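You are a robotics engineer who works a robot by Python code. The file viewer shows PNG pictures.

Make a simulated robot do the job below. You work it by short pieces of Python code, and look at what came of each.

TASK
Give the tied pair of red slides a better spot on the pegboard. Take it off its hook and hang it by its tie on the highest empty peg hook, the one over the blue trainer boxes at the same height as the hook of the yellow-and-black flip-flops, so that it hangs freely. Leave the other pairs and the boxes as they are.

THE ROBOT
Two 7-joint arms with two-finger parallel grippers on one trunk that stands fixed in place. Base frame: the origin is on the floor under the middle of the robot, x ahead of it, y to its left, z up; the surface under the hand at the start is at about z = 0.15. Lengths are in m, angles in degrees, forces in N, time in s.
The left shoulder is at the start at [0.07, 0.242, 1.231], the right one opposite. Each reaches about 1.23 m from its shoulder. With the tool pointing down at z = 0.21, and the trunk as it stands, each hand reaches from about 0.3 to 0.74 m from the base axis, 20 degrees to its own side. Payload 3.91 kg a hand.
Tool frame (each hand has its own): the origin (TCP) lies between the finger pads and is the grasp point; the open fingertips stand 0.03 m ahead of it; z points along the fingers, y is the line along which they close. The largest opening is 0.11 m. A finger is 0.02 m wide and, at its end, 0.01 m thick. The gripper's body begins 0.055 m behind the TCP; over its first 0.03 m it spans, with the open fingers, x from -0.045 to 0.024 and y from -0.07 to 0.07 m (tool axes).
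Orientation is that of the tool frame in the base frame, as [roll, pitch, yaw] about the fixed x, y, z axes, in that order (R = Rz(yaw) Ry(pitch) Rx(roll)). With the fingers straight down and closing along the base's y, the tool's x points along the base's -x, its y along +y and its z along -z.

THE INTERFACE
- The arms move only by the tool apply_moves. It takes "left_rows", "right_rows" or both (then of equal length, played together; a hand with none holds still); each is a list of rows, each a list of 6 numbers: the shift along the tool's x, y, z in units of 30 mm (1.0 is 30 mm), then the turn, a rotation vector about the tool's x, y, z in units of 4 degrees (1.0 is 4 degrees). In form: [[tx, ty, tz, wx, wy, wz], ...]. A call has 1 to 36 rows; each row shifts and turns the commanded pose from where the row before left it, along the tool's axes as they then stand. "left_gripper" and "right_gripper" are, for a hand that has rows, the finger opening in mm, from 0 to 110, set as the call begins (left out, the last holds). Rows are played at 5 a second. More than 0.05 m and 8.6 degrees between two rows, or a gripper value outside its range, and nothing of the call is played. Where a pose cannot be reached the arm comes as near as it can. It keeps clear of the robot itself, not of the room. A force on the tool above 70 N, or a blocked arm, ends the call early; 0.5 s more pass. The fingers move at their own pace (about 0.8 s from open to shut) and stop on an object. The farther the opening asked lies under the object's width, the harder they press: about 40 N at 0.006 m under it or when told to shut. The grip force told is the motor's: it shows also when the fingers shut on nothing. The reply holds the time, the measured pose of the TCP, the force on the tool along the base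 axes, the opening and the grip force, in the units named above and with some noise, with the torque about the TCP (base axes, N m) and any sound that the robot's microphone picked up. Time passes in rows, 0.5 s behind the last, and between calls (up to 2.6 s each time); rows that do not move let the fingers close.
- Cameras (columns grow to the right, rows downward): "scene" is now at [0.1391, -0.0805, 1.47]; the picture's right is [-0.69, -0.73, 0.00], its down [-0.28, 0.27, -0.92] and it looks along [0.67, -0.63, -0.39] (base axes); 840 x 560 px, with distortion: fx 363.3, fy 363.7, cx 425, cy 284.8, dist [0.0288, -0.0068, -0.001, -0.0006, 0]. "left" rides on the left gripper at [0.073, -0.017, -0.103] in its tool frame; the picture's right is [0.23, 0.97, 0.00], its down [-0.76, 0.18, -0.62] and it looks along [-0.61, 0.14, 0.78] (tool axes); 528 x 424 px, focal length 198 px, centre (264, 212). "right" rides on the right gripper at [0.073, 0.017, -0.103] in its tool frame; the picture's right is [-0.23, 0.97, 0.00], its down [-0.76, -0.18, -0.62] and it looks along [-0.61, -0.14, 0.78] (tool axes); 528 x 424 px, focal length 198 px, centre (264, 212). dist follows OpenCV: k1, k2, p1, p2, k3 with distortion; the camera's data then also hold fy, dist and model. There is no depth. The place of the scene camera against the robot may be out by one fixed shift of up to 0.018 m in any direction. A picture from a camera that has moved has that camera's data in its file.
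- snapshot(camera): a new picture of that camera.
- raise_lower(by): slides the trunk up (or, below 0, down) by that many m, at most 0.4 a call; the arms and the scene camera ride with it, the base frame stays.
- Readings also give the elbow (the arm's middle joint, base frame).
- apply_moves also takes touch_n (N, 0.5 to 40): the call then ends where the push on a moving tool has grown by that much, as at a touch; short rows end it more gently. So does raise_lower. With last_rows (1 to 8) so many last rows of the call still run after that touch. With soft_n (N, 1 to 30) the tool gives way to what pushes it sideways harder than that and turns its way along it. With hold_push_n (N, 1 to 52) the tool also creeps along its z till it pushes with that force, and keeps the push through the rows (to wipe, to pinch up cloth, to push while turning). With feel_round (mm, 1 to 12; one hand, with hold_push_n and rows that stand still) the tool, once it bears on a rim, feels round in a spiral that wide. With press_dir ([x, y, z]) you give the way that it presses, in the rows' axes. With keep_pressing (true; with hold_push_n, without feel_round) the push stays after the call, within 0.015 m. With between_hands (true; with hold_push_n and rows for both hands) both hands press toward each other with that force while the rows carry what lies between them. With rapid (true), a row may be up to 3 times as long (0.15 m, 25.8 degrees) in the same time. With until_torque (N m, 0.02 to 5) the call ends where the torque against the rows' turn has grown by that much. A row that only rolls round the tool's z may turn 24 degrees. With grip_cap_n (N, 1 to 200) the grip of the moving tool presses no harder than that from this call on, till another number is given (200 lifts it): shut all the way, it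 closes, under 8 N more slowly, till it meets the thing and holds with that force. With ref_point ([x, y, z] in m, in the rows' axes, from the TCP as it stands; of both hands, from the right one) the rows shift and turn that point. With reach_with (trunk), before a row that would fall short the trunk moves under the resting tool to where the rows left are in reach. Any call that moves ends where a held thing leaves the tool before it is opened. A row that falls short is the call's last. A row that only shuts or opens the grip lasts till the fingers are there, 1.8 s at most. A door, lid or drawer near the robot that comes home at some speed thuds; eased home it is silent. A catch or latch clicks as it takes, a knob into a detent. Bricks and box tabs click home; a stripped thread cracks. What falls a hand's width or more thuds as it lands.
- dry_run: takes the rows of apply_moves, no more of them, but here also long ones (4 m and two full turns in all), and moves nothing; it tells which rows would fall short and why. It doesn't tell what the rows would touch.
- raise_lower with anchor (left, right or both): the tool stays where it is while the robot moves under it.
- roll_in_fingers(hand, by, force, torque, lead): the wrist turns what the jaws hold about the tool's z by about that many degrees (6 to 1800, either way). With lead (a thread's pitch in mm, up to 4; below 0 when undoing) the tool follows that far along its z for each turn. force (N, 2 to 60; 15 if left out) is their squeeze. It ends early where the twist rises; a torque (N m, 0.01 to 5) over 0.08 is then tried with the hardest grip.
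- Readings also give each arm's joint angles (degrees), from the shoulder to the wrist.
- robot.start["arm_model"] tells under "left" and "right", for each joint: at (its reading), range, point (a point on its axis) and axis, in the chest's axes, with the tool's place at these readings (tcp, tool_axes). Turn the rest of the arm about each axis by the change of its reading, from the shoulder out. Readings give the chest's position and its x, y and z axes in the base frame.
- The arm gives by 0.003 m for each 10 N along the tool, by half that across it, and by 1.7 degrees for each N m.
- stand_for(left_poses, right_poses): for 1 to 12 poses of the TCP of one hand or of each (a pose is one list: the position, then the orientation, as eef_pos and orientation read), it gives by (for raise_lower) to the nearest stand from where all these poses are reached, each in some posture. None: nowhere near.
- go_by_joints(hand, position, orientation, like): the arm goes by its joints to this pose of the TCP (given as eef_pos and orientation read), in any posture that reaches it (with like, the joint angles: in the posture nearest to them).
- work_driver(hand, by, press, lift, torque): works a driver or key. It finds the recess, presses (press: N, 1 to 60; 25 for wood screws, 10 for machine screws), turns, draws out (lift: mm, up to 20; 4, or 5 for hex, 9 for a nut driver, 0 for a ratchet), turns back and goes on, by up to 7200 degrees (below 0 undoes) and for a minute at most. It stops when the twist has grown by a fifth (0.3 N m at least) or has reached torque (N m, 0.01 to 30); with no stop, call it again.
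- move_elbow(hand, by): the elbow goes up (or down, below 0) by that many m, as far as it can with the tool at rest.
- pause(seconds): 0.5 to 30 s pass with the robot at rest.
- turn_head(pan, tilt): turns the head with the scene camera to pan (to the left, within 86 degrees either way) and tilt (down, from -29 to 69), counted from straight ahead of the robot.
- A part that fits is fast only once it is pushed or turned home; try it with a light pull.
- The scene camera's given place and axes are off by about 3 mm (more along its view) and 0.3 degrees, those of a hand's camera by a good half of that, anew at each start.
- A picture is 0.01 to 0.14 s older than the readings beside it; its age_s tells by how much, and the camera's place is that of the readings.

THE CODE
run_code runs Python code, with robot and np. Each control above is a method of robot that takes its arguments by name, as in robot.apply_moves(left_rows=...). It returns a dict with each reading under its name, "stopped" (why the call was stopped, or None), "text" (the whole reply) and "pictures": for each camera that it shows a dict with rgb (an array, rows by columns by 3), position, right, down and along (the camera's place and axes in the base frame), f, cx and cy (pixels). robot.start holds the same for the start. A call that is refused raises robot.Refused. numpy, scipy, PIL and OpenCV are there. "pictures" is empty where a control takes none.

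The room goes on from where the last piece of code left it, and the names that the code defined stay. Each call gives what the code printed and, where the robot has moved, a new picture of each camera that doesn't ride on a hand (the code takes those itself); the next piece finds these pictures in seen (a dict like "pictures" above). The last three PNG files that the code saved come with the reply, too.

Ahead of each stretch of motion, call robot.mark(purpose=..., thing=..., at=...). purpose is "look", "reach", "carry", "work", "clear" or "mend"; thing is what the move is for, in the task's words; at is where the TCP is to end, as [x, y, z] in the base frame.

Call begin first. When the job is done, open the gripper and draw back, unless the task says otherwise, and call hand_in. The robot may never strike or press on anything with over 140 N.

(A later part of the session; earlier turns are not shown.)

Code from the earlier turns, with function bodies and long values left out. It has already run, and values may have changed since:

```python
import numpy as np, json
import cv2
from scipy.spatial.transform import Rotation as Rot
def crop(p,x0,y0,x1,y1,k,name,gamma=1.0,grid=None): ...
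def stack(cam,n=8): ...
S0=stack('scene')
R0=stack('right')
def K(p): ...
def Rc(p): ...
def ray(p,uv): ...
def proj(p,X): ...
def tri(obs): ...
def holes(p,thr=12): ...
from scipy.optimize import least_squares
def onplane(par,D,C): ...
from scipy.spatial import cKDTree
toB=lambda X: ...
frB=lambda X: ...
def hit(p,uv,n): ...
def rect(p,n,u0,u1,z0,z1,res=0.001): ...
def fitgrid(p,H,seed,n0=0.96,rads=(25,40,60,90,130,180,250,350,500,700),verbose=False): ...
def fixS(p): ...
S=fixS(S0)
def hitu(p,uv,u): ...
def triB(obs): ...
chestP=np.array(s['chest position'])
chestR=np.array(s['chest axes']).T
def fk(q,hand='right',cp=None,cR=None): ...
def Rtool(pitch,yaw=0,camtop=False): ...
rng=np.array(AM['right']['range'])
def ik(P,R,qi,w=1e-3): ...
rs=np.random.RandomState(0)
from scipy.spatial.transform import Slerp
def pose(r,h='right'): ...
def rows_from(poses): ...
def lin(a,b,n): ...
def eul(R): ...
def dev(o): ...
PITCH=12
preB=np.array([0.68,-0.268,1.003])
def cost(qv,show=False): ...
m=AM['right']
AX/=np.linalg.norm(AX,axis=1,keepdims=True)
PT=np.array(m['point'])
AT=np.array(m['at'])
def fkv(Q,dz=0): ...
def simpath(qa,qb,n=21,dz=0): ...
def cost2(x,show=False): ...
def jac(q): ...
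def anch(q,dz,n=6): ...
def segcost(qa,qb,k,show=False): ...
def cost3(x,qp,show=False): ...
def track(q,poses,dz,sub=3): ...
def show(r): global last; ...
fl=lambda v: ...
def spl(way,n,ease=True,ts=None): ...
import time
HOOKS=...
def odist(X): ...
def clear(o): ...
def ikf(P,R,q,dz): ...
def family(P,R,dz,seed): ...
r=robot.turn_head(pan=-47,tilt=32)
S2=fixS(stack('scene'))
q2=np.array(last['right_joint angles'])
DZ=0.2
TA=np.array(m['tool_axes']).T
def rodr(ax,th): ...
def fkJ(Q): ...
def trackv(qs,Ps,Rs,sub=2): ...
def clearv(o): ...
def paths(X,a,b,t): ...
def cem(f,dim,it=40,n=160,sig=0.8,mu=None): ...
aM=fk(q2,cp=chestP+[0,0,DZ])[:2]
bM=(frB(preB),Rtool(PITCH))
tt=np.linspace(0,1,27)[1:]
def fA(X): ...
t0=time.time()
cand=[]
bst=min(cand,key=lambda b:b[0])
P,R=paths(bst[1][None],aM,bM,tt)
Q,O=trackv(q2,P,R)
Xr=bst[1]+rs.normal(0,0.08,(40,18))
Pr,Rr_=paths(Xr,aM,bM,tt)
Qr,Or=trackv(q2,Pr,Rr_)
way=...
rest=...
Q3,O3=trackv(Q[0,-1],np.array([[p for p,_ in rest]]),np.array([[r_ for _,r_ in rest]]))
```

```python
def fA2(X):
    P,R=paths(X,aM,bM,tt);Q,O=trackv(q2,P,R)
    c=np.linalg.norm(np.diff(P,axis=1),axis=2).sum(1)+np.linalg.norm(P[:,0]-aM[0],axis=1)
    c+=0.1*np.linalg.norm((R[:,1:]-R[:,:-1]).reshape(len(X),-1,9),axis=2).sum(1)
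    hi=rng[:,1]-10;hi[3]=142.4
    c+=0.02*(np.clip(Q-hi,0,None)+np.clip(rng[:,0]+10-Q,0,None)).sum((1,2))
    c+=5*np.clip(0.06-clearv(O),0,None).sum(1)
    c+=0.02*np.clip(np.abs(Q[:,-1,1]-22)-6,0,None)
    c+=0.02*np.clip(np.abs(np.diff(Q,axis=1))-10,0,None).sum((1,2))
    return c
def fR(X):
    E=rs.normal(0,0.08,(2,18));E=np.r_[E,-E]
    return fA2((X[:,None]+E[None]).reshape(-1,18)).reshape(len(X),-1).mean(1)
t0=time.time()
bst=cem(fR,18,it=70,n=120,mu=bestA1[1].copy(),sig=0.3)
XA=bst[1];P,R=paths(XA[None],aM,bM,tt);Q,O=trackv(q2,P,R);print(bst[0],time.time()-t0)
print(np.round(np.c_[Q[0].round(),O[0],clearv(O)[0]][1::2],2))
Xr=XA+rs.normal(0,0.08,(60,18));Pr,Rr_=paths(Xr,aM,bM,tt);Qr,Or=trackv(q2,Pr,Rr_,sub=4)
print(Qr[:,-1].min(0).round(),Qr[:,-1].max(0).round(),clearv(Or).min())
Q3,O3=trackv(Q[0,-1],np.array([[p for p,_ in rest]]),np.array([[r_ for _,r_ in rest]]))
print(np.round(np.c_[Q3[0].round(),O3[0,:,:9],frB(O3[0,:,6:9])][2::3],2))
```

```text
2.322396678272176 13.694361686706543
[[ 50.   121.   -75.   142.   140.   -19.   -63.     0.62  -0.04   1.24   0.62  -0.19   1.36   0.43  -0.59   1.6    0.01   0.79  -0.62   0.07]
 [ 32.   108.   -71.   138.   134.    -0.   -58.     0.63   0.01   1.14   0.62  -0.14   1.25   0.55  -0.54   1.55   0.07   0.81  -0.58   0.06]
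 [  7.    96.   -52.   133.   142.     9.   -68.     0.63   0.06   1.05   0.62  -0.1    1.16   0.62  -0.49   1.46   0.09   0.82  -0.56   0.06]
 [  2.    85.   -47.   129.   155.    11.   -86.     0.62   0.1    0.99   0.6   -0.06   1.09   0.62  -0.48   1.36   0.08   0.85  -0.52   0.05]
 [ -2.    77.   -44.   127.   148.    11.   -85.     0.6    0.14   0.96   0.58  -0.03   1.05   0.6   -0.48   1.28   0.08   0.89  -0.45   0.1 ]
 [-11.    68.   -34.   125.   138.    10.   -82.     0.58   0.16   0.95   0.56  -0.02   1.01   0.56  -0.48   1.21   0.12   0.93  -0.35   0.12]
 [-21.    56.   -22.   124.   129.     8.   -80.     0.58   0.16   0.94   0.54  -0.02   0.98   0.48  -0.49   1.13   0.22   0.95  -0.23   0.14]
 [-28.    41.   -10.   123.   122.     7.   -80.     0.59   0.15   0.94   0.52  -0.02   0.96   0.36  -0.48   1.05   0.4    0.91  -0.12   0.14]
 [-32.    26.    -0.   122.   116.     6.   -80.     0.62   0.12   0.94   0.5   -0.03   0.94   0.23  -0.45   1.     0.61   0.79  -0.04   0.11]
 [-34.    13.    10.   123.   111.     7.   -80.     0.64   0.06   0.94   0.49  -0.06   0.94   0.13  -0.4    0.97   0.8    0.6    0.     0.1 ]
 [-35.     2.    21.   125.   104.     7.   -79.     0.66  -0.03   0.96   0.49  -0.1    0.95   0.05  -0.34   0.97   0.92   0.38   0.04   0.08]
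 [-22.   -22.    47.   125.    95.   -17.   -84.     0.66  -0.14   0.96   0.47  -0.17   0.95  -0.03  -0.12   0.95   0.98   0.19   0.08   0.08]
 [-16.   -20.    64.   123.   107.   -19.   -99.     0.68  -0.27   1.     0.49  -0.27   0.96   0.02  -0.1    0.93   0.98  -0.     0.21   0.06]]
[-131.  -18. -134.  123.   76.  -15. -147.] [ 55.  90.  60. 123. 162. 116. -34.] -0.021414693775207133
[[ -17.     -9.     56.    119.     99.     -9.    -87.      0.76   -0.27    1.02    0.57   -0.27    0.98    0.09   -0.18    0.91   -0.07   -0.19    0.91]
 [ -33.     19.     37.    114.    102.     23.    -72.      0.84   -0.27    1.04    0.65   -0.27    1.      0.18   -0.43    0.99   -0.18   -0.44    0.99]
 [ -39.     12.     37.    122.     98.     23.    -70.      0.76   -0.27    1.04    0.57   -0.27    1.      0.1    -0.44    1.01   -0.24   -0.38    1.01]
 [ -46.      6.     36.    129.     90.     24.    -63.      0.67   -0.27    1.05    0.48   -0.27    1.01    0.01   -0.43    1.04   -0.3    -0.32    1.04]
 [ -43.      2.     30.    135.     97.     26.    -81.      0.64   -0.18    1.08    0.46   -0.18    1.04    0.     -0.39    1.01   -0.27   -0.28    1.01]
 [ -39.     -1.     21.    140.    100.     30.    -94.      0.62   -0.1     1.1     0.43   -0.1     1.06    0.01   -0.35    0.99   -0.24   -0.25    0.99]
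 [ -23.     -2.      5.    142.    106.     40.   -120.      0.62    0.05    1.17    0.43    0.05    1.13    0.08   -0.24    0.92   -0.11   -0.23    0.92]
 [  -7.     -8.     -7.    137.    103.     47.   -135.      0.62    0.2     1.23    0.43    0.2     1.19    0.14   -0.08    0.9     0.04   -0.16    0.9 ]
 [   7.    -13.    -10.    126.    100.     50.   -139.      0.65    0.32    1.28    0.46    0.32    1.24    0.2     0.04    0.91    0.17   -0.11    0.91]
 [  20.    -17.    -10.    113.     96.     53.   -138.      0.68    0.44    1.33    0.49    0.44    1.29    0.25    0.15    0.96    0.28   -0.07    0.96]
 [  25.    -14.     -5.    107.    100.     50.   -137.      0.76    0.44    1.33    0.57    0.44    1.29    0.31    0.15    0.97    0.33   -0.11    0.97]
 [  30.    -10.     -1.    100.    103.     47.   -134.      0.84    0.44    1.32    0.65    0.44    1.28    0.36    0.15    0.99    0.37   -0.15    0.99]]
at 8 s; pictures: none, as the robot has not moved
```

```python
def fA2(X):
    P,R=paths(X,aM,bM,tt);Q,O=trackv(q2,P,R)
    c=np.linalg.norm(np.diff(P,axis=1),axis=2).sum(1)+np.linalg.norm(P[:,0]-aM[0],axis=1)
    c+=0.1*np.linalg.norm((R[:,1:]-R[:,:-1]).reshape(len(X),-1,9),axis=2).sum(1)
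    hi=rng[:,1]-8;hi[3]=142.4
    c+=0.02*(np.clip(Q-hi,0,None)+np.clip(rng[:,0]+8-Q,0,None)).sum((1,2))
    c+=5*np.clip(0.06-clearv(O),0,None).sum(1)
    c+=0.02*np.clip(np.abs(Q[:,-1,1]-22)-6,0,None)
    c+=0.02*np.clip(np.abs(np.diff(Q,axis=1))-13,0,None).sum((1,2))
    c+=0.004*np.clip(30-Q[:,6:,5],0,None).sum(1)
    return c
t0=time.time();cand=[]
for tr in range(3):
    mu=np.zeros(18);mu[:6]=[-0.4,1.8,-1.6,0,0.3,-1.0-0.3*tr]
    bst=cem(fR,18,it=70,n=120,mu=mu,sig=0.3);XA=bst[1]
    Xr=XA+rs.normal(0,0.08,(60,18));Pr,Rr_=paths(Xr,aM,bM,tt);Qr,Or=trackv(q2,Pr,Rr_,sub=4)
    print(round(bst[0],3),Qr[:,-1].min(0).round(),Qr[:,-1].max(0).round(),clearv(Or).min());cand.append((fA2(Xr).mean(),XA))
XA=min(cand,key=lambda b:b[0])[1];P,R=paths(XA[None],aM,bM,tt);Q,O=trackv(q2,P,R)
print(np.round(np.c_[Q[0].round(),O[0],clearv(O)[0]][1::2],2))
Q3,O3=trackv(Q[0,-1],np.array([[p for p,_ in rest]]),np.array([[r_ for _,r_ in rest]]))
print(np.round(np.c_[Q3[0].round(),O3[0,:,:9],frB(O3[0,:,6:9])][2::3],2))
```

```text
2.827 [  -0.   90. -134.  123.  127.  116.  -34.] [ 55.  90. -79. 123. 127. 116. -34.] 0.03217154090483838
2.83 [   6.   90. -127.  123.  127.  116.  -34.] [ 48.  90. -85. 123. 127. 116. -34.] 0.04329510556852596
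2.825 [   8.   90. -125.  123.  127.  116.  -34.] [ 46.  90. -87. 123. 127. 116. -34.] 0.031770904020476845
[[ 52.   126.   -78.   143.   142.   -20.   -64.     0.62  -0.08   1.25   0.61  -0.23   1.37   0.39  -0.6    1.61   0.06   0.78  -0.62   0.06]
 [ 41.   116.   -83.   141.   140.     5.   -60.     0.64  -0.06   1.15   0.59  -0.2    1.27   0.48  -0.57   1.59   0.25   0.76  -0.6    0.1 ]
 [ 34.   107.   -85.   141.   144.    30.   -63.     0.65  -0.05   1.08   0.56  -0.18   1.19   0.55  -0.54   1.53   0.47   0.69  -0.56   0.07]
 [ 33.    97.   -90.   140.   143.    55.   -63.     0.65  -0.04   1.04   0.52  -0.15   1.13   0.59  -0.52   1.46   0.68   0.56  -0.46   0.06]
 [ 31.    88.   -93.   139.   140.    77.   -63.     0.64  -0.04   1.02   0.48  -0.12   1.08   0.62  -0.49   1.38   0.85   0.42  -0.33   0.05]
 [ 29.    81.   -94.   136.   136.    93.   -62.     0.63  -0.03   1.     0.46  -0.09   1.04   0.63  -0.46   1.33   0.93   0.3   -0.2    0.08]
 [ 28.    77.   -94.   133.   133.   100.   -61.     0.63  -0.03   0.98   0.45  -0.08   1.     0.64  -0.44   1.29   0.96   0.24  -0.12   0.08]
 [ 27.    75.   -95.   129.   131.   101.   -58.     0.64  -0.03   0.96   0.45  -0.08   0.97   0.64  -0.43   1.27   0.97   0.24  -0.09   0.08]
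 [ 27.    75.   -95.   127.   130.    98.   -53.     0.64  -0.04   0.93   0.46  -0.09   0.95   0.64  -0.43   1.28   0.96   0.26  -0.1    0.08]
 [ 26.    77.   -96.   125.   129.    96.   -49.     0.66  -0.07   0.92   0.47  -0.12   0.94   0.63  -0.45   1.29   0.96   0.27  -0.1    0.08]
 [ 24.    81.   -97.   124.   128.    98.   -45.     0.67  -0.12   0.93   0.48  -0.16   0.94   0.63  -0.46   1.32   0.97   0.23  -0.06   0.07]
 [ 22.    85.   -98.   124.   126.   106.   -41.     0.67  -0.19   0.96   0.49  -0.21   0.95   0.62  -0.48   1.35   0.99   0.13   0.05   0.06]
 [ 20.    90.   -99.   123.   127.   116.   -34.     0.68  -0.27   1.     0.49  -0.27   0.96   0.61  -0.5    1.39   0.98   0.     0.21   0.04]]
[[  24.     93.    -95.    119.    131.    107.    -33.      0.76   -0.27    1.02    0.57   -0.27    0.98    0.6    -0.51    1.42    0.07   -0.78    1.42]
 [  27.     94.    -92.    114.    134.     98.    -32.      0.84   -0.27    1.04    0.65   -0.27    1.      0.6    -0.51    1.43    0.07   -0.78    1.43]
 [  24.     95.    -95.    122.    131.    107.    -33.      0.76   -0.27    1.04    0.57   -0.27    1.      0.6    -0.51    1.44    0.06   -0.78    1.44]
 [  21.     94.    -99.    129.    126.    116.    -36.      0.67   -0.27    1.05    0.48   -0.27    1.01    0.6    -0.51    1.43    0.06   -0.78    1.43]
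 [  23.     90.    -96.    135.    124.    119.    -48.      0.64   -0.18    1.08    0.46   -0.18    1.04    0.61   -0.5     1.4     0.08   -0.78    1.4 ]
 [  27.     83.    -93.    140.    123.    122.    -62.      0.62   -0.1     1.1     0.43   -0.1     1.06    0.63   -0.47    1.34    0.11   -0.78    1.34]
 [  37.     70.    -85.    142.    126.    123.    -84.      0.62    0.05    1.17    0.43    0.05    1.13    0.67   -0.37    1.25    0.21   -0.74    1.25]
 [  48.     53.    -80.    137.    131.    125.   -100.      0.62    0.2     1.23    0.43    0.2     1.19    0.7    -0.22    1.2     0.34   -0.65    1.2 ]
 [  56.     43.    -76.    126.    136.    121.   -105.      0.65    0.32    1.28    0.46    0.32    1.24    0.71   -0.11    1.2     0.42   -0.58    1.2 ]
 [  62.     33.    -73.    113.    140.    116.   -107.      0.68    0.44    1.33    0.49    0.44    1.29    0.71   -0.01    1.22    0.49   -0.51    1.22]
 [  62.     36.    -71.    107.    144.    108.   -103.      0.76    0.44    1.32    0.57    0.44    1.29    0.72   -0.04    1.23    0.48   -0.53    1.23]
 [  63.     38.    -69.    100.    146.    100.    -99.      0.84    0.44    1.32    0.65    0.44    1.28    0.72   -0.06    1.24    0.47   -0.55    1.24]]
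at 8 s; pictures: none, as the robot has not moved
```

```python
for n_ in (0.75,0.715,0.68,0.65): print(n_,proj(S2,frB((n_,-0.59,1.40))))
crop(S2,700,190,840,280,7,'a.png',0.6,10)
cur=pose(last)
wp=(frB((0.63,-0.04,0.98)),Rtool(-5,14))
mid=(frB((0.63,-0.055,1.15)),R[0,3])
ps=spl([cur,mid,wp],20)
off=aM[0]-cur[0]
Q,O=trackv(q2,np.array([[p+off for p,_ in ps]]),np.array([[r_ for _,r_ in ps]]),sub=3)
print(np.round(np.c_[Q[0].round(),O[0],clearv(O)[0]],2))
rows=rows_from([cur]+ps);A=np.array(rows);print(np.linalg.norm(A[:,:3],axis=1).max()*30,np.linalg.norm(A[:,3:],axis=1).max()*4)
print(robot.dry_run(right_rows=rows)['text'])
```

```text
0.75 [759.3882 219.3616]
0.715 [776.175  227.1523]
0.68 [794.6583 235.7306]
0.65 [812.0482 243.8054]
[[  59.    134.    -68.    143.    148.    -41.    -67.      0.59   -0.1     1.36    0.61   -0.24    1.48    0.31   -0.62    1.62   -0.06    0.75   -0.66    0.07]
 [  58.    133.    -69.    143.    147.    -38.    -66.      0.6    -0.1     1.34    0.6    -0.24    1.47    0.32   -0.62    1.62   -0.04    0.76   -0.65    0.07]
 [  57.    132.    -71.    143.    145.    -33.    -66.      0.6    -0.09    1.32    0.6    -0.24    1.44    0.33   -0.62    1.62   -0.02    0.76   -0.65    0.07]
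 [  54.    130.    -74.    144.    144.    -27.    -64.      0.6    -0.09    1.29    0.6    -0.23    1.41    0.35   -0.61    1.63    0.02    0.77   -0.64    0.07]
 [  51.    127.    -76.    144.    142.    -21.    -63.      0.61   -0.08    1.26    0.6    -0.22    1.38    0.38   -0.6     1.63    0.05    0.77   -0.64    0.07]
 [  48.    125.    -78.    144.    141.    -14.    -62.      0.61   -0.07    1.23    0.6    -0.22    1.35    0.41   -0.59    1.62    0.09    0.77   -0.63    0.08]
 [  45.    122.    -80.    144.    140.     -7.    -61.      0.62   -0.07    1.2     0.59   -0.21    1.32    0.43   -0.59    1.62    0.13    0.77   -0.63    0.09]
 [  42.    120.    -81.    144.    139.     -0.    -60.      0.62   -0.06    1.18    0.58   -0.21    1.3     0.46   -0.58    1.61    0.18    0.77   -0.61    0.1 ]
 [  39.    117.    -83.    144.    139.      8.    -60.      0.62   -0.06    1.15    0.57   -0.2     1.27    0.48   -0.57    1.6     0.25    0.76   -0.6     0.11]
 [  39.    114.    -86.    144.    139.     16.    -61.      0.62   -0.05    1.13    0.56   -0.2     1.24    0.5    -0.56    1.58    0.33    0.75   -0.57    0.1 ]
 [  39.    110.    -89.    144.    138.     26.    -61.      0.62   -0.05    1.11    0.55   -0.19    1.21    0.52   -0.56    1.55    0.41    0.73   -0.54    0.09]
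 [  39.    107.    -93.    144.    137.     36.    -61.      0.62   -0.05    1.09    0.53   -0.18    1.18    0.54   -0.55    1.52    0.51    0.71   -0.49    0.09]
 [  39.    103.    -96.    143.    135.     47.    -60.      0.62   -0.05    1.07    0.51   -0.17    1.16    0.56   -0.54    1.49    0.6     0.67   -0.44    0.09]
 [  39.     98.    -99.    142.    133.     58.    -59.      0.62   -0.04    1.06    0.49   -0.16    1.13    0.58   -0.53    1.46    0.69    0.61   -0.38    0.06]
 [  38.     93.   -101.    141.    132.     69.    -58.      0.62   -0.04    1.04    0.48   -0.15    1.1     0.6    -0.51    1.42    0.78    0.54   -0.31    0.05]
 [  37.     89.   -103.    139.    131.     80.    -58.      0.62   -0.04    1.02    0.46   -0.13    1.07    0.62   -0.49    1.39    0.85    0.47   -0.25    0.05]
 [  36.     84.   -103.    137.    131.     90.    -57.      0.62   -0.04    1.01    0.45   -0.12    1.04    0.63   -0.47    1.35    0.91    0.38   -0.18    0.06]
 [  35.     80.   -103.    135.    131.     97.    -56.      0.62   -0.04    1.      0.44   -0.1     1.02    0.64   -0.45    1.32    0.94    0.31   -0.13    0.08]
 [  34.     78.   -103.    134.    131.    101.    -55.      0.62   -0.04    0.99    0.44   -0.09    1.01    0.64   -0.44    1.31    0.96    0.26   -0.1     0.07]
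 [  34.     77.   -103.    133.    131.    103.    -55.      0.62   -0.04    0.99    0.44   -0.09    1.      0.64   -0.43    1.3     0.97    0.24   -0.09    0.07]]
31.357646029865872 7.40909001184705
every row is in reach
at 8 s; pictures: scene, a.png
```

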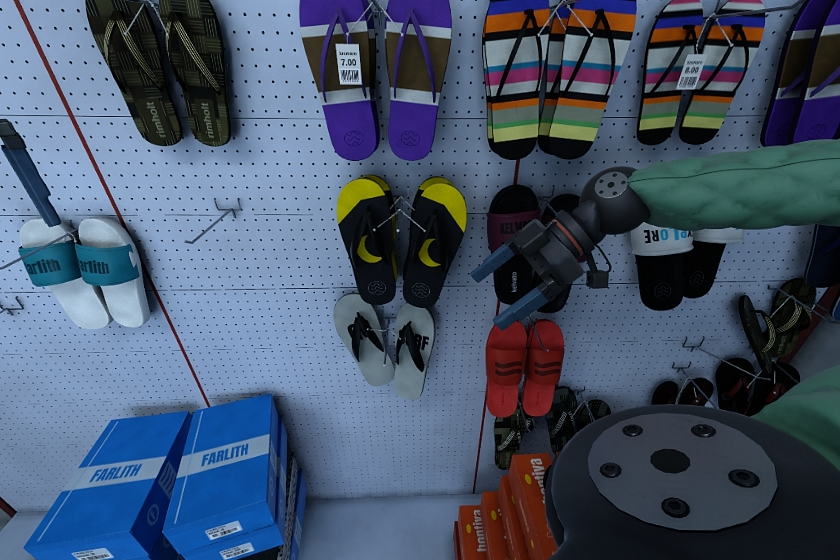

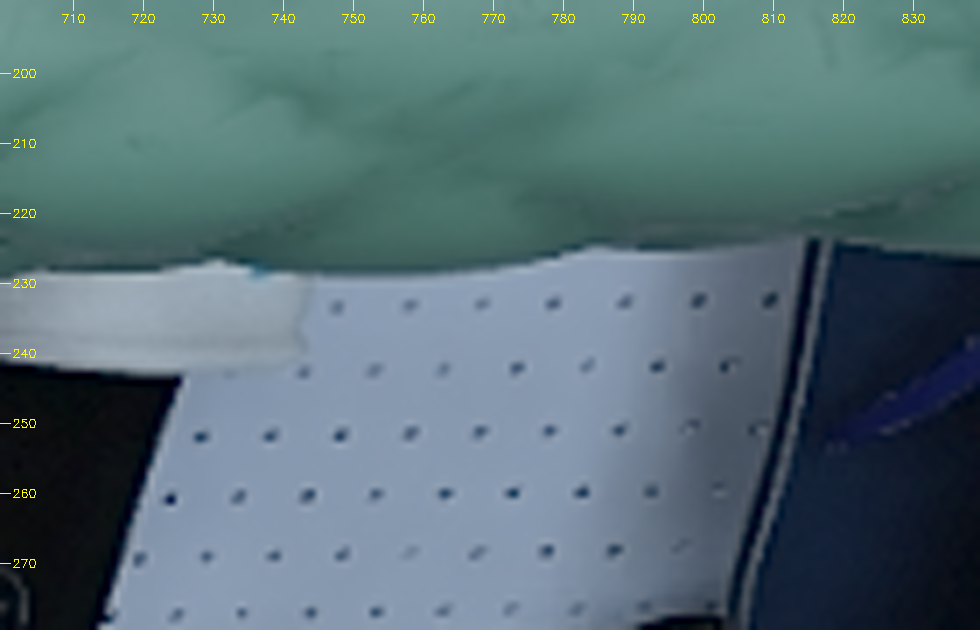

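```python
mid=(frB((0.643,-0.06,1.15)),mid[1])
ps=spl([cur,mid,wp],20)
rows=rows_from([cur]+ps)
d=robot.dry_run(right_rows=rows)['text'];print(d);assert d.startswith('every')
robot.mark(purpose='reach',thing='tied pair of red slides',at=fl(wp[0]))
r=robot.apply_moves(right_rows=rows,right_gripper=40);show(r);print(r['pictures'].keys())
R2=stack('right');crop(R2,0,0,528,300,3,'a.png',0.8,20)
```

```text
every row is in reach
stopped None t 13.6 B [ 0.6293 -0.0383  0.981 ] z [ 0.9664  0.2411 -0.0888] y [-0.2418  0.9703  0.0037] F [-0.495  -0.6364  0.1   ] T [0. 0. 0.] w 0.0403 0.1
 q [30.7, 77.4, -98.8, 133.2, 130.4, 102.7, -55.1] elbow [ 0.6423 -0.4354  1.2987] chest [0.0089, -0.005, 1.4301] left [0.472  0.4345 1.5342]
right joints allow a turn about the tool's z of [230.0, -120.0]
dict_keys([])
at 14 s; pictures: scene, a.png
```

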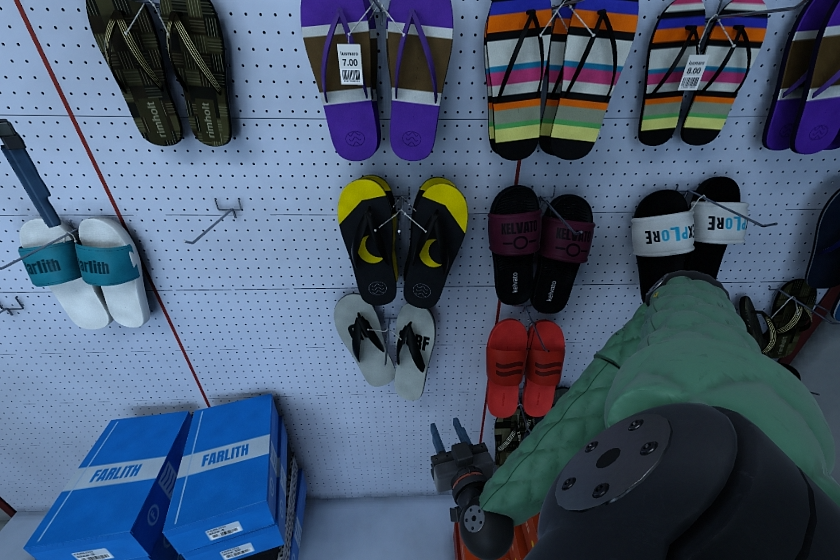

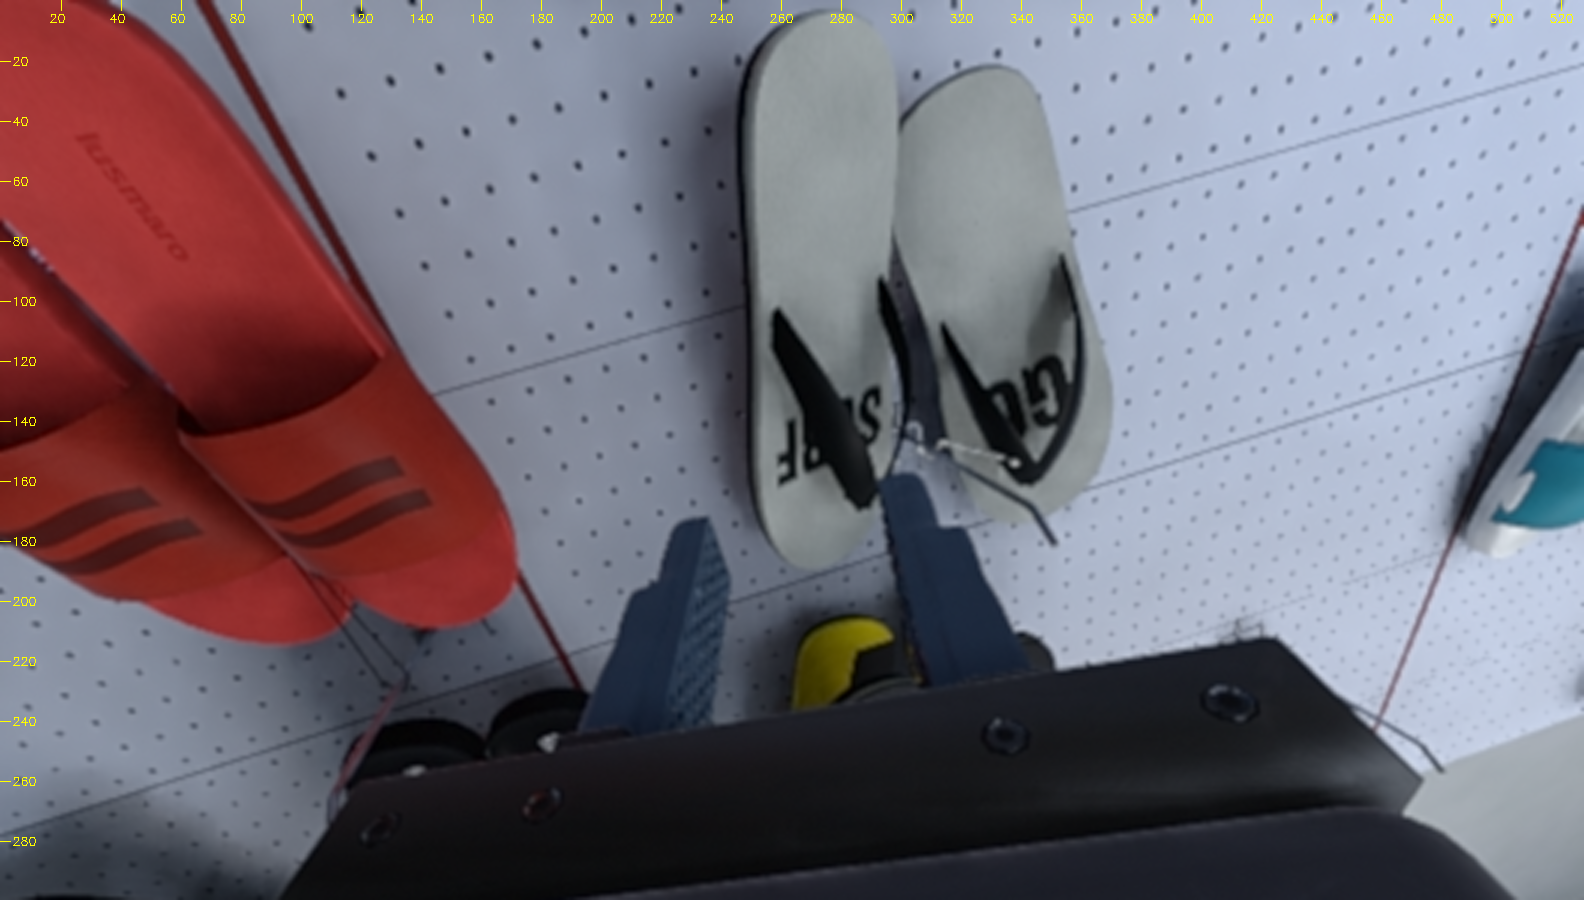

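```python
q3=np.array(last['right_joint angles']);qq=q3.copy();P3,R3,_=fk(q3,cp=chestP+[0,0,DZ])
for i in range(60):
    v=np.linalg.svd(jac(qq))[2][-1]
    if fkv((qq+v)[None],DZ)[0,8]>fkv(qq[None],DZ)[0,8]: v=-v
    qq=ikf(P3,R3,qq+4*v,DZ)
    if i%5==4:
        o=fkv(qq[None],DZ);print(qq.round(),o[0,6:9].round(2),frB(o[0,6:9]).round(2),clearv(o).round(2))
crop(R2,60,140,180,280,8,'a.png',0.7,10)
```

```text
[ 17.  77. -84. 133. 129. 100. -57.] [ 0.62 -0.46  1.29] [ 0.12 -0.76  1.29] [0.09]
[  4.  77. -70. 133. 128.  98. -59.] [ 0.6  -0.47  1.27] [ 0.09 -0.76  1.27] [0.11]
[ -9.  75. -55. 133. 126.  95. -61.] [ 0.58 -0.49  1.26] [ 0.06 -0.76  1.26] [0.12]
[-21.  72. -41. 133. 124.  91. -64.] [ 0.55 -0.51  1.24] [ 0.03 -0.75  1.24] [0.12]
[-32.  66. -27. 133. 122.  84. -68.] [ 0.5  -0.54  1.22] [-0.03 -0.73  1.22] [0.12]
[-39.  57. -15. 133. 119.  75. -74.] [ 0.42 -0.56  1.17] [-0.09 -0.69  1.17] [0.12]
[-43.  46.  -6. 133. 117.  64. -80.] [ 0.33 -0.56  1.13] [-0.16 -0.63  1.13] [0.12]
[-44.  33.   1. 133. 116.  52. -87.] [ 0.23 -0.53  1.08] [-0.22 -0.54  1.08] [0.12]
[-43.  21.   7. 133. 117.  40. -95.] [ 0.14 -0.48  1.04] [-0.25 -0.44  1.04] [0.12]
[ -41.   10.   12.  133.  122.   30. -106.] [ 0.06 -0.42  1.  ] [-0.25 -0.34  1.  ] [0.12]
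[ -39.    1.   17.  133.  130.   22. -118.] [ 0.02 -0.36  0.99] [-0.24 -0.26  0.99] [0.12]
[ -37.   -5.   20.  133.  141.   17. -133.] [-0.01 -0.31  0.98] [-0.22 -0.21  0.98] [0.12]
at 14 s; pictures: a.png
```

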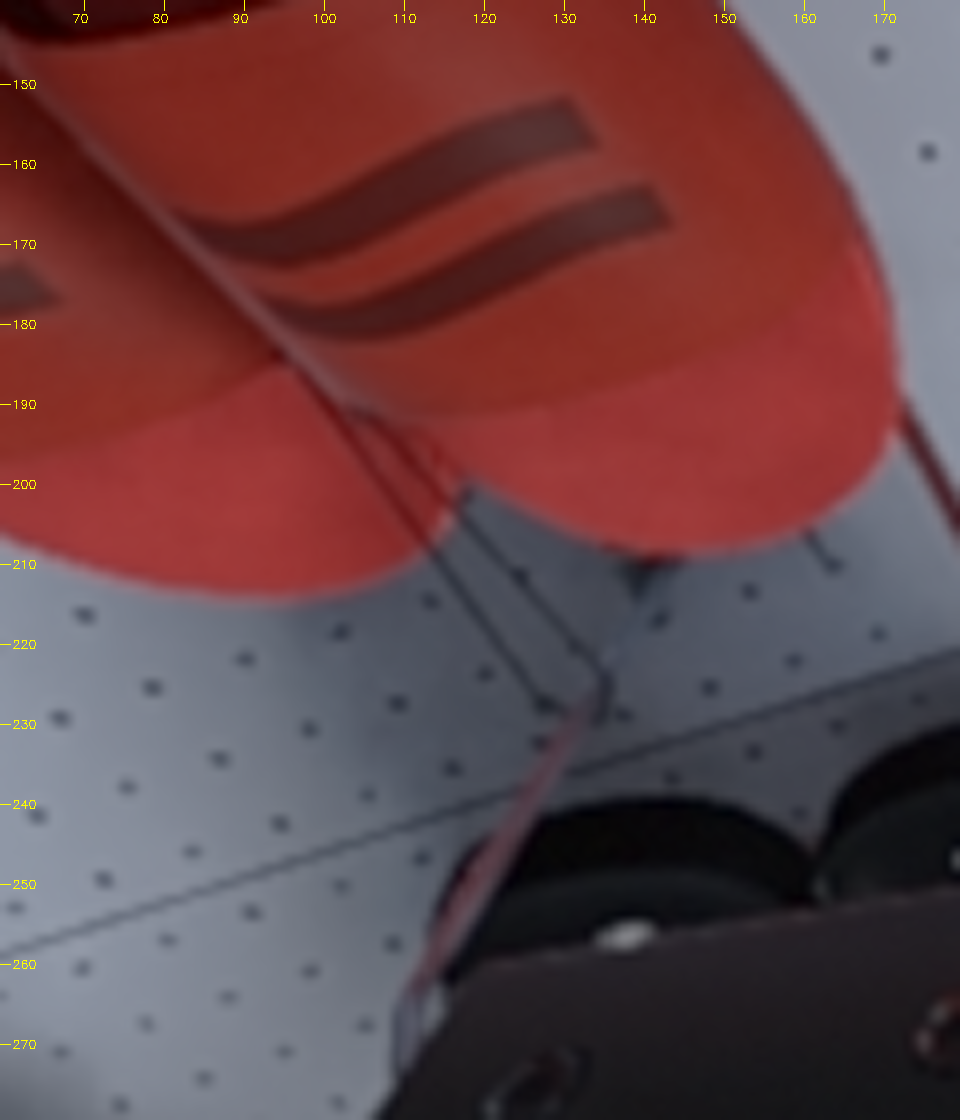

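```python
preB=np.array([0.72,-0.268,1.012])
pre=(frB(preB),Rtool(PITCH))
robot.mark(purpose='reach',thing='tied pair of red slides',at=fl(pre[0]))
r=robot.move_elbow(hand='right',by=-0.275);show(r)
def simrows(ps,pr=True):
    q=np.array(last['right_joint angles']);cur=pose(last);off=fk(q,cp=chestP+[0,0,DZ])[0]-cur[0]
    Q,O=trackv(q,np.array([[p+off for p,_ in ps]]),np.array([[r_ for _,r_ in ps]]),sub=3)
    if pr: print(np.round(np.c_[Q[0].round(),O[0,:,:9],frB(O[0,:,6:9])[:,:2]],2)[::-3][::-1])
    return Q[0],O[0]
assert toB(r['right_elbow'])[0]<0.35
cur=pose(last)
ps=spl([cur,(frB((0.655,-0.19,0.995)),Rtool(5,5)),pre],14)
Q,O=simrows(ps)
rows=rows_from([cur]+ps)
d=robot.dry_run(right_rows=rows)['text'];print(d);assert d.startswith('every')
r=robot.apply_moves(right_rows=rows);show(r)
R3=stack('right');S3=fixS(stack('scene'));crop(R3,100,0,440,280,4,'a.png',0.8,20)
```

```text
stopped None t 19.3 B [ 0.6299 -0.0383  0.9807] z [ 0.966   0.2428 -0.0888] y [-0.2435  0.9699  0.0034] F [-0.1414  0.2828  0.    ] T [ 0.0071  0.0071 -0.03  ] w 0.0403 0.2
 q [-43.0, 24.8, 5.2, 132.9, 117.0, 44.0, -92.6] elbow [ 0.1679 -0.4999  1.0472] chest [0.007, -0.0014, 1.4305] left [0.4723 0.4347 1.5338]
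right hand out of reach, approached as far as the arm can row 1
[[-45.    24.     7.   133.   115.    43.   -90.     0.63  -0.06   0.99   0.44  -0.1    1.     0.15  -0.51   1.06  -0.25  -0.47]
 [-50.    22.    13.   132.   106.    41.   -80.     0.63  -0.12   0.99   0.44  -0.16   0.99   0.12  -0.52   1.08  -0.29  -0.45]
 [-53.    21.    19.   129.    99.    41.   -70.     0.65  -0.19   1.     0.46  -0.21   0.98   0.1   -0.53   1.1   -0.31  -0.45]
 [-52.    22.    25.   125.    96.    42.   -62.     0.69  -0.24   1.01   0.5   -0.25   0.98   0.11  -0.54   1.1   -0.3   -0.46]
 [-51.    23.    27.   122.    95.    43.   -59.     0.72  -0.27   1.02   0.53  -0.27   0.98   0.13  -0.54   1.1   -0.29  -0.47]]
every row is in reach
stopped None t 22.4 B [ 0.7191 -0.2685  1.0111] z [ 0.9785 -0.0017  0.2062] y [0.0017 1.     0.0004] F [-0.6364 -0.3536  0.2   ] T [ 0.     -0.0141  0.01  ] w 0.0403 0.1
 q [-51.3, 22.9, 27.3, 122.2, 94.3, 42.8, -58.9] elbow [ 0.1247 -0.5402  1.0965] chest [0.0064, -0.0033, 1.4308] left [0.4719 0.435  1.5339]
right joints allow a turn about the tool's z of [230.0, -110.0]
at 22 s; pictures: scene, a.png
```

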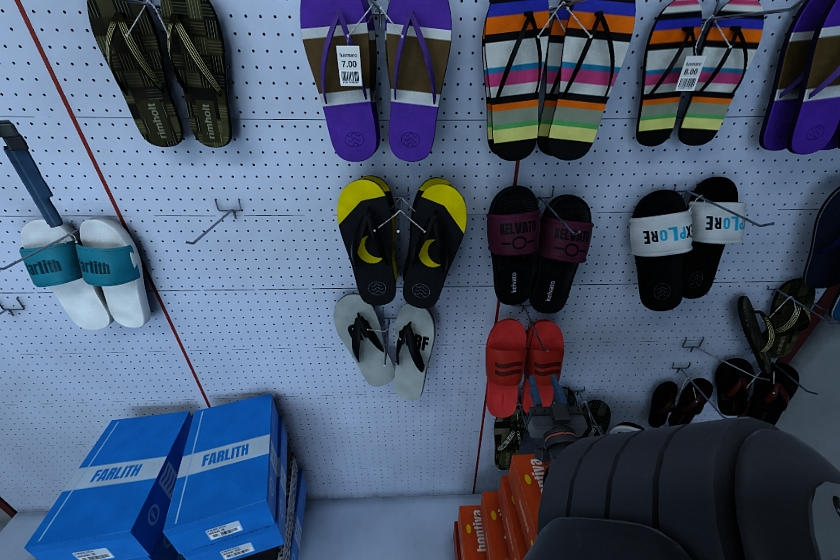

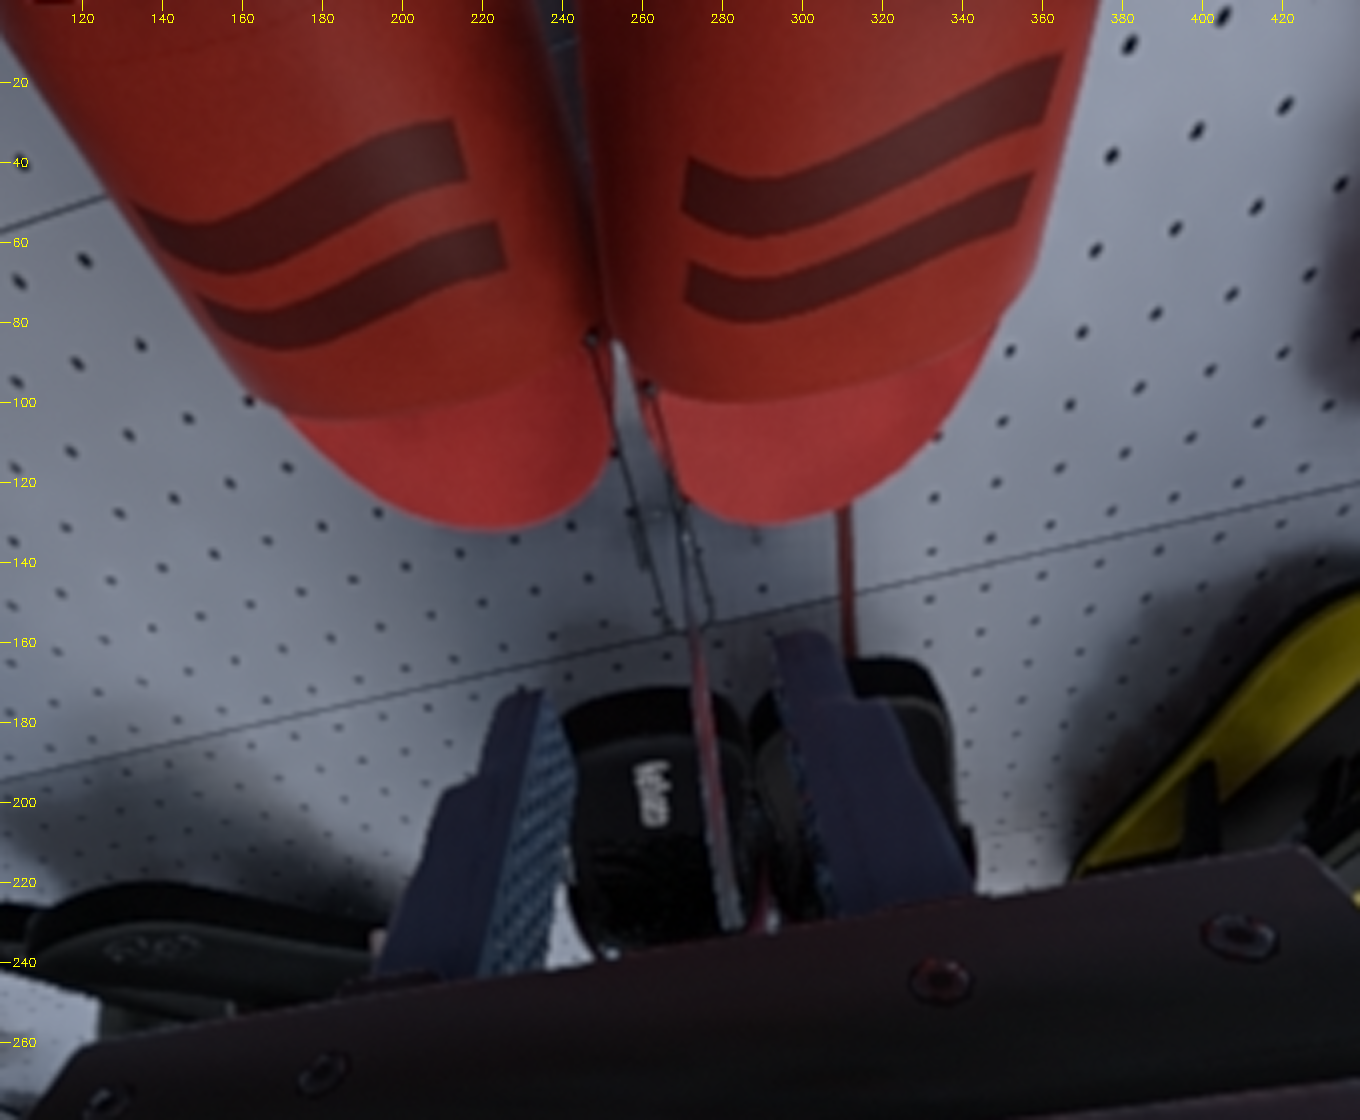

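```python
crop(R3,220,70,320,180,10,'a.png',0.7,10)
crop(S0,550,310,600,370,18,'b.png',0.6,5)
print('R knot',triB([(R3,(247,84)),(R2,(94.3,184)),(S,(568.5,358.5))]))
print('L knot',triB([(R3,(261.7,96.3)),(R2,(105,190.7)),(S,(566,342))]))
print('R shoulder',triB([(R3,(266,155.5)),(R2,(127.3,227.5))]))
print('L shoulder',triB([(R3,(277.3,153)),(R2,(135.4,225)),(S,(567.7,327))]))
print('top',triB([(R3,(272.5,158)),(R2,(133.5,229.7)),(S,(571.5,323))]))
print('tip',triB([(R3,(282.5,231)),(R2,(110,273)),(S,(594,348.7)),(R0,(190,54.5))]))
print('L stripe1 right top',triB([(R3,(270.3,75)),(R2,(96,181)),(S,(560.5,372))]))
print('L stripe1 left top',triB([(R3,(354,56.5)),(R2,(143.5,167.3)),(S,(529,371.5))]))
print('L stripe2 left bot',triB([(R3,(365,13)),(R2,(130.3,151.4)),(S,(529.3,385.5))]))
print('R stripe1 left top',triB([(R3,(226.3,66.5)),(R2,(67,177.3)),(S,(575.3,374))]))
```

```text
R knot (array([ 0.8742, -0.2765,  0.9903]), [array([-1. ,  0.2]), array([0.5, 0.3]), array([-0.4,  0.2])])
L knot (array([ 0.8955, -0.2732,  1.0143]), [array([-7.2,  2.6]), array([6.8, 0.5]), array([-0.8,  2.7])])
R shoulder (array([ 0.869 , -0.2743,  1.0787]), [array([-0. ,  0.1]), array([ 0. , -0.1])])
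L shoulder (array([ 0.8666, -0.2587,  1.0775]), [array([-0.2,  0.4]), array([-0.5, -0. ]), array([-0.5, -0.1])])
top (array([ 0.8689, -0.267 ,  1.086 ]), [array([-0.3,  0.8]), array([-0. , -0.5]), array([-0.2,  0. ])])
tip (array([ 0.7529, -0.2661,  1.0909]), [array([-0.7, -2.5]), array([-2.1,  5.9]), array([-1.6,  1.7]), array([-0.4,  2.6])])
L stripe1 right top (array([ 0.8392, -0.2498,  0.9785]), [array([0.2, 0.6]), array([-0.4, -0.3]), array([-0.1, -0.1])])
L stripe1 left top (array([ 0.8364, -0.1791,  0.9799]), [array([ 0.2, -1.1]), array([-0.3,  0.6]), array([-0.2, -0.1])])
L stripe2 left bot (array([ 0.8234, -0.1791,  0.9525]), [array([ 0.5, -0.9]), array([-1.1,  0.5]), array([-0.6, -0.3])])
R stripe1 left top (array([ 0.8506, -0.2878,  0.9654]), [array([-0.7, -0. ]), array([0.3, 0.3]), array([-0.3,  0.1])])
at 22 s; pictures: a.png, b.png
```

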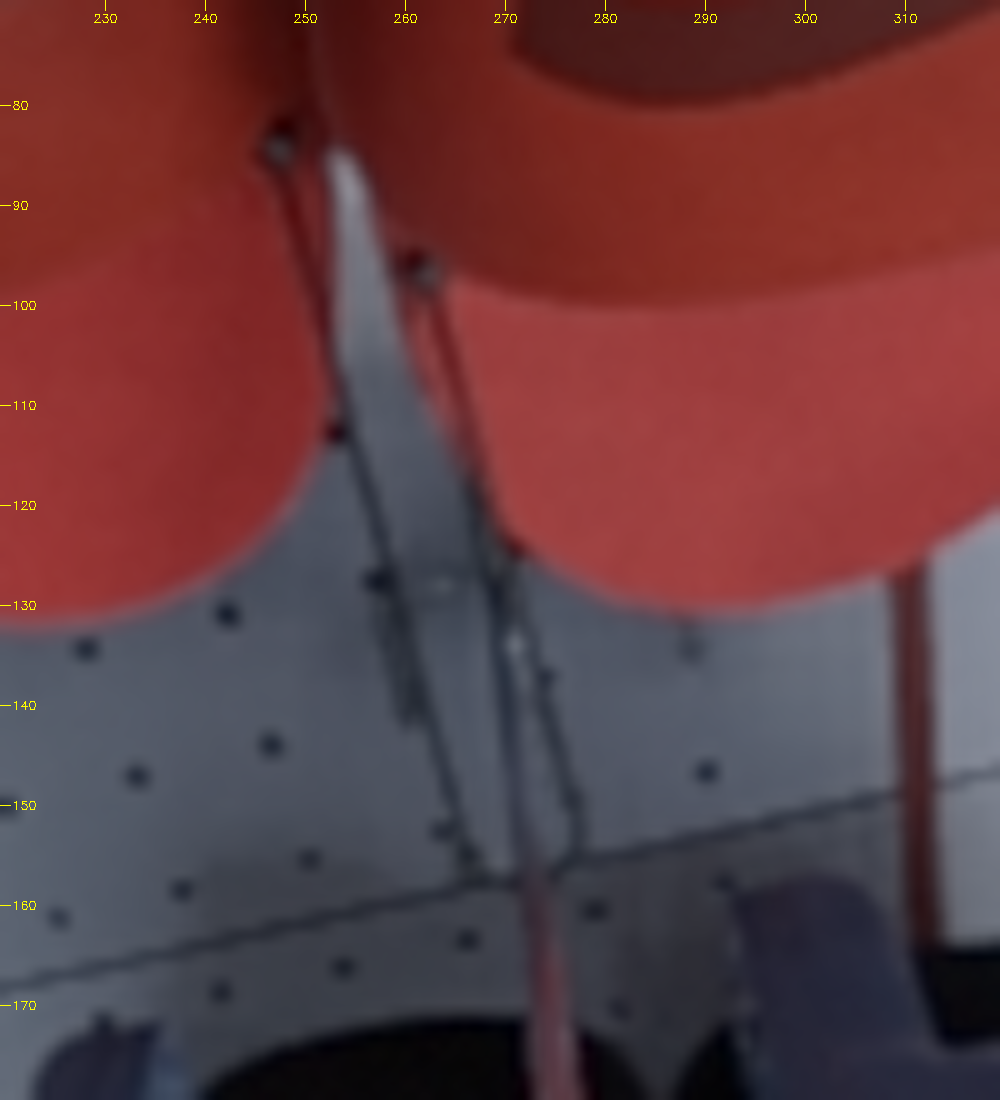

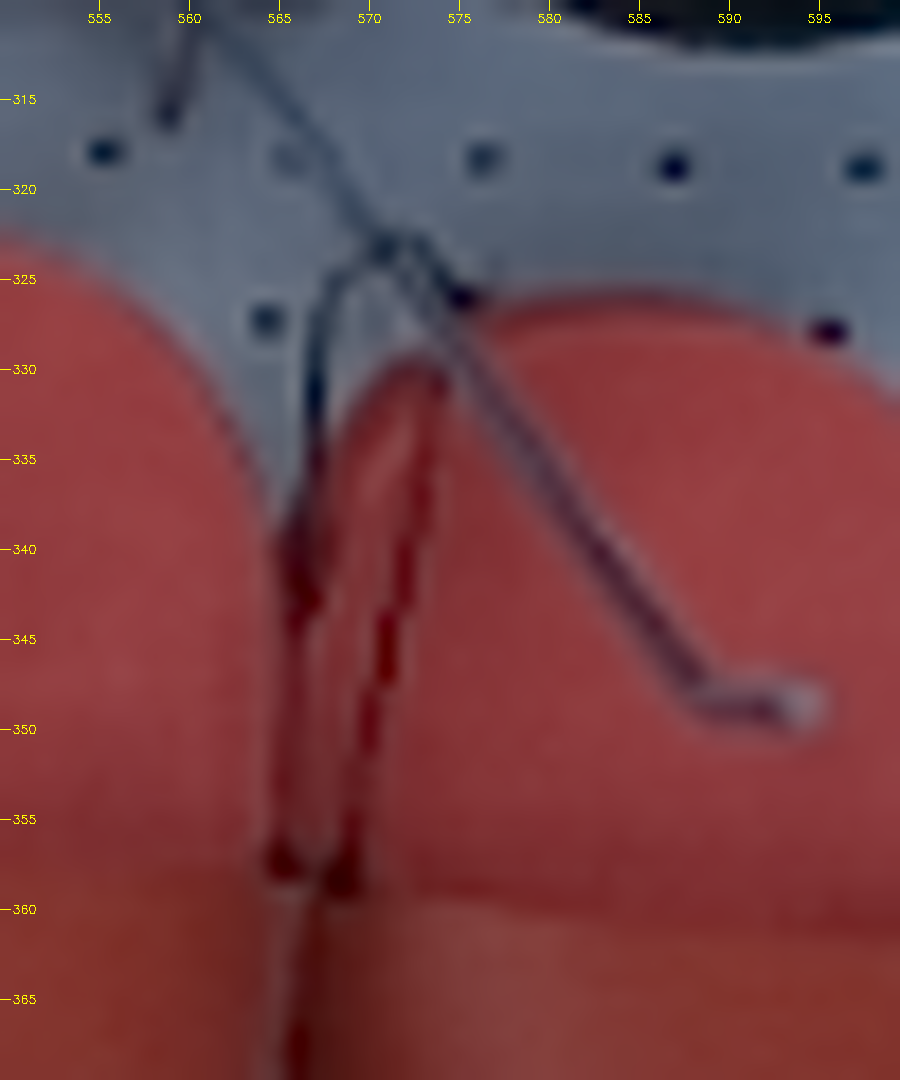

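```python
from scipy.ndimage import map_coordinates, gaussian_filter
print('L knot',triB([(R3,(261.7,96.6)),(R2,(105,190.7)),(S,(565.3,357.3))]))
def ridge(p,a,b,n=14,w=2.0,sign=1,ch=0):
    a=np.array(a,float);b=np.array(b,float);d=(b-a)/np.linalg.norm(b-a);nn=np.array([-d[1],d[0]]);g=p['rgb'].mean(2) if ch is None else p['rgb'][...,ch]
    out=[]
    for t in np.linspace(0.08,0.92,n):
        c=a+(b-a)*t;o=np.linspace(-w,w,41);v=0
        for e in (-1,0,1):
            X=c+np.outer(o,nn)+e*d;v=v+map_coordinates(g,[X[:,1],X[:,0]],order=3)
        out.append((t,o[np.argmin(sign*v)]))
    out=np.array(out)
    k=least_squares(lambda k:k[0]+k[1]*out[:,0]-out[:,1],[0,0],loss='cauchy',f_scale=0.2).x
    return a+nn*k[0],b+nn*(k[0]+k[1])
def line_at(obs,ax,val):
    A=[];b=[]
    for p,(u0,u1) in obs:
        nrm=np.cross(toB(ray(p,u0)),toB(ray(p,u1)));nrm/=np.linalg.norm(nrm);A.append(nrm);b.append(nrm@toB(p['position']))
    A=np.array(A);b=np.array(b)-A[:,ax]*val;o=[i for i in range(3) if i!=ax]
    x=np.linalg.lstsq(A[:,o],b,rcond=None)[0];X=np.zeros(3);X[o]=x;X[ax]=val
    return X,np.round((A[:,o]@x-b)*1000,1)
legR=[(R3,ridge(R3,(247.3,85),(266.3,155.5))),(R2,ridge(R2,(95,184.5),(127.3,227.5))),(S,ridge(S,(568.5,358.5),(574.3,328),w=1.2))]
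legL=[(R3,ridge(R3,(262,97),(277.3,152))),(R2,ridge(R2,(105.5,190.7),(135.4,224.5))),(S,ridge(S,(565.3,357.3),(567.3,327),w=1.2))]
for z in (1.0,1.02,1.04,1.06,1.075):
    a,ea=line_at(legR,2,z);b,eb=line_at(legL,2,z);d=b-a
    print(a,ea,b,eb,'width',np.linalg.norm(d).round(4),'yaw',np.degrees(np.arctan2(-d[0],d[1])).round(1))
hk=[(R3,((273,158),(281.5,226))),(R2,((133,227),(111,264))),(S,((561,311),(588.5,347.7))),(R0,((170.5,122),(189.5,61)))]
for n_ in (0.94,0.87,0.82,0.77): print('hook',line_at(hk,0,n_))
def redmask(p):
    a=cv2.resize(p['rgb'].astype(np.float32),None,fx=4,fy=4,interpolation=cv2.INTER_CUBIC)
    return ((a[...,0]-a[...,1])>35).astype(np.uint8)
def outline(p,box):
    cs,_=cv2.findContours(redmask(p),cv2.RETR_LIST,cv2.CHAIN_APPROX_NONE)
    c=np.concatenate([x[:,0] for x in cs if len(x)>200]).astype(float);c=(c+0.5)/4-0.5
    return c[(c[:,0]>box[0])&(c[:,0]<box[2])&(c[:,1]>box[1])&(c[:,1]<box[3])]
def hitpl(p,uv,k):
    d=toB(ray(p,uv));c=toB(p['position']);nr=np.array([1,-k[1],-k[2]]);p0=np.array([k[0],-0.268,1.04])
    return c+d*(((p0-c)@nr)/(d@nr))[:,None]
for nm,b3,b2 in (('L',(268,112,325,134),(118,185,175,212)),('R',(190,115,251,135),(50,199,117,218))):
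    o3=outline(R3,b3);T=cKDTree(outline(R2,b2))
    f=lambda k:np.r_[T.query(proj(R2,frB(hitpl(R3,o3,k))))[0],(k[2]-0.29)*10]
    rr=least_squares(f,[0.89,0,0.29],loss='soft_l1',f_scale=0.3);X=hitpl(R3,o3,rr.x)
    print(nm,rr.x,np.abs(rr.fun).mean(),X[np.argmax(X[:,2])])
print('logo',triB([(R2,(27,45)),(S,(537,428.5))]),triB([(R2,(61,86)),(S,(538.7,413))]))
print('kelv text',triB([(R3,(262.5,190)),(R2,(138,256)),(S,(589.5,297.5))]))
print('kelv heel R',hit(R3,(262,171.5),0.885),hit(R3,(262,183),0.865),triB([(R3,(262,183)),(R2,(141,248))]),triB([(R3,(262,171.5)),(R2,(141,239))]))
```

```text
L knot (array([ 0.8624, -0.2631,  1.0019]), [array([-0.5,  0.3]), array([-0.6,  0.2]), array([-0.7, -0.1])])
[ 0.8736 -0.2755  1.    ] [ 0.4  0.9 -1.2] [ 0.8626 -0.263   1.    ] [ 0.7  0.8 -1.4] width 0.0167 yaw 41.5
[ 0.8722 -0.2753  1.02  ] [ 0.4  0.8 -1.1] [ 0.8639 -0.2618  1.02  ] [ 0.6  0.7 -1.3] width 0.0158 yaw 31.6
[ 0.8708 -0.2751  1.04  ] [ 0.3  0.7 -1. ] [ 0.8653 -0.2606  1.04  ] [ 0.5  0.6 -1.1] width 0.0155 yaw 21.0
[ 0.8694 -0.2748  1.06  ] [ 0.3  0.7 -0.9] [ 0.8666 -0.2594  1.06  ] [ 0.5  0.6 -1. ] width 0.0157 yaw 10.3
[ 0.8683 -0.2747  1.075 ] [ 0.3  0.6 -0.9] [ 0.8676 -0.2586  1.075 ] [ 0.4  0.5 -0.9] width 0.0161 yaw 2.6
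hook (array([ 0.94  , -0.2661,  1.0817]), array([ 0.7, -0.3,  0.1,  0.5]))
hook (array([ 0.87  , -0.2662,  1.0827]), array([ 0.7, -0.5,  0.5,  0.1]))
hook (array([ 0.82  , -0.2663,  1.0834]), array([ 0.8, -0.6,  0.8, -0.2]))
hook (array([ 0.77  , -0.2663,  1.0841]), array([ 0.8, -0.8,  1.1, -0.5]))
L [0.8859 0.0545 0.2937] 0.35526414222212194 [ 0.898  -0.2071  1.07  ]
R [0.9087 0.046  0.2381] 0.18433416230717437 [ 0.9098 -0.3143  1.0536]
logo (array([ 0.8204, -0.2102,  0.8328]), [array([-0.6, -0.1]), array([-0.2, -0.1])]) (array([ 0.8333, -0.2125,  0.8675]), [array([-1.5,  0. ]), array([-0.5, -0.3])])
kelv text (array([ 0.8724, -0.2955,  1.1467]), [array([-0.3,  1. ]), array([-0.5, -0.5]), array([-0.7, -0.2])])
kelv heel R [ 0.885  -0.2883  1.1167] [ 0.865  -0.2905  1.1227] (array([ 0.8932, -0.2947,  1.1462]), [array([ 0.1, -0.7]), array([-0.1,  0.6])]) (array([ 0.9066, -0.291 ,  1.1326]), [array([ 0.1, -0.6]), array([-0.1,  0.5])])
at 22 s; pictures: none, as the robot has not moved
```

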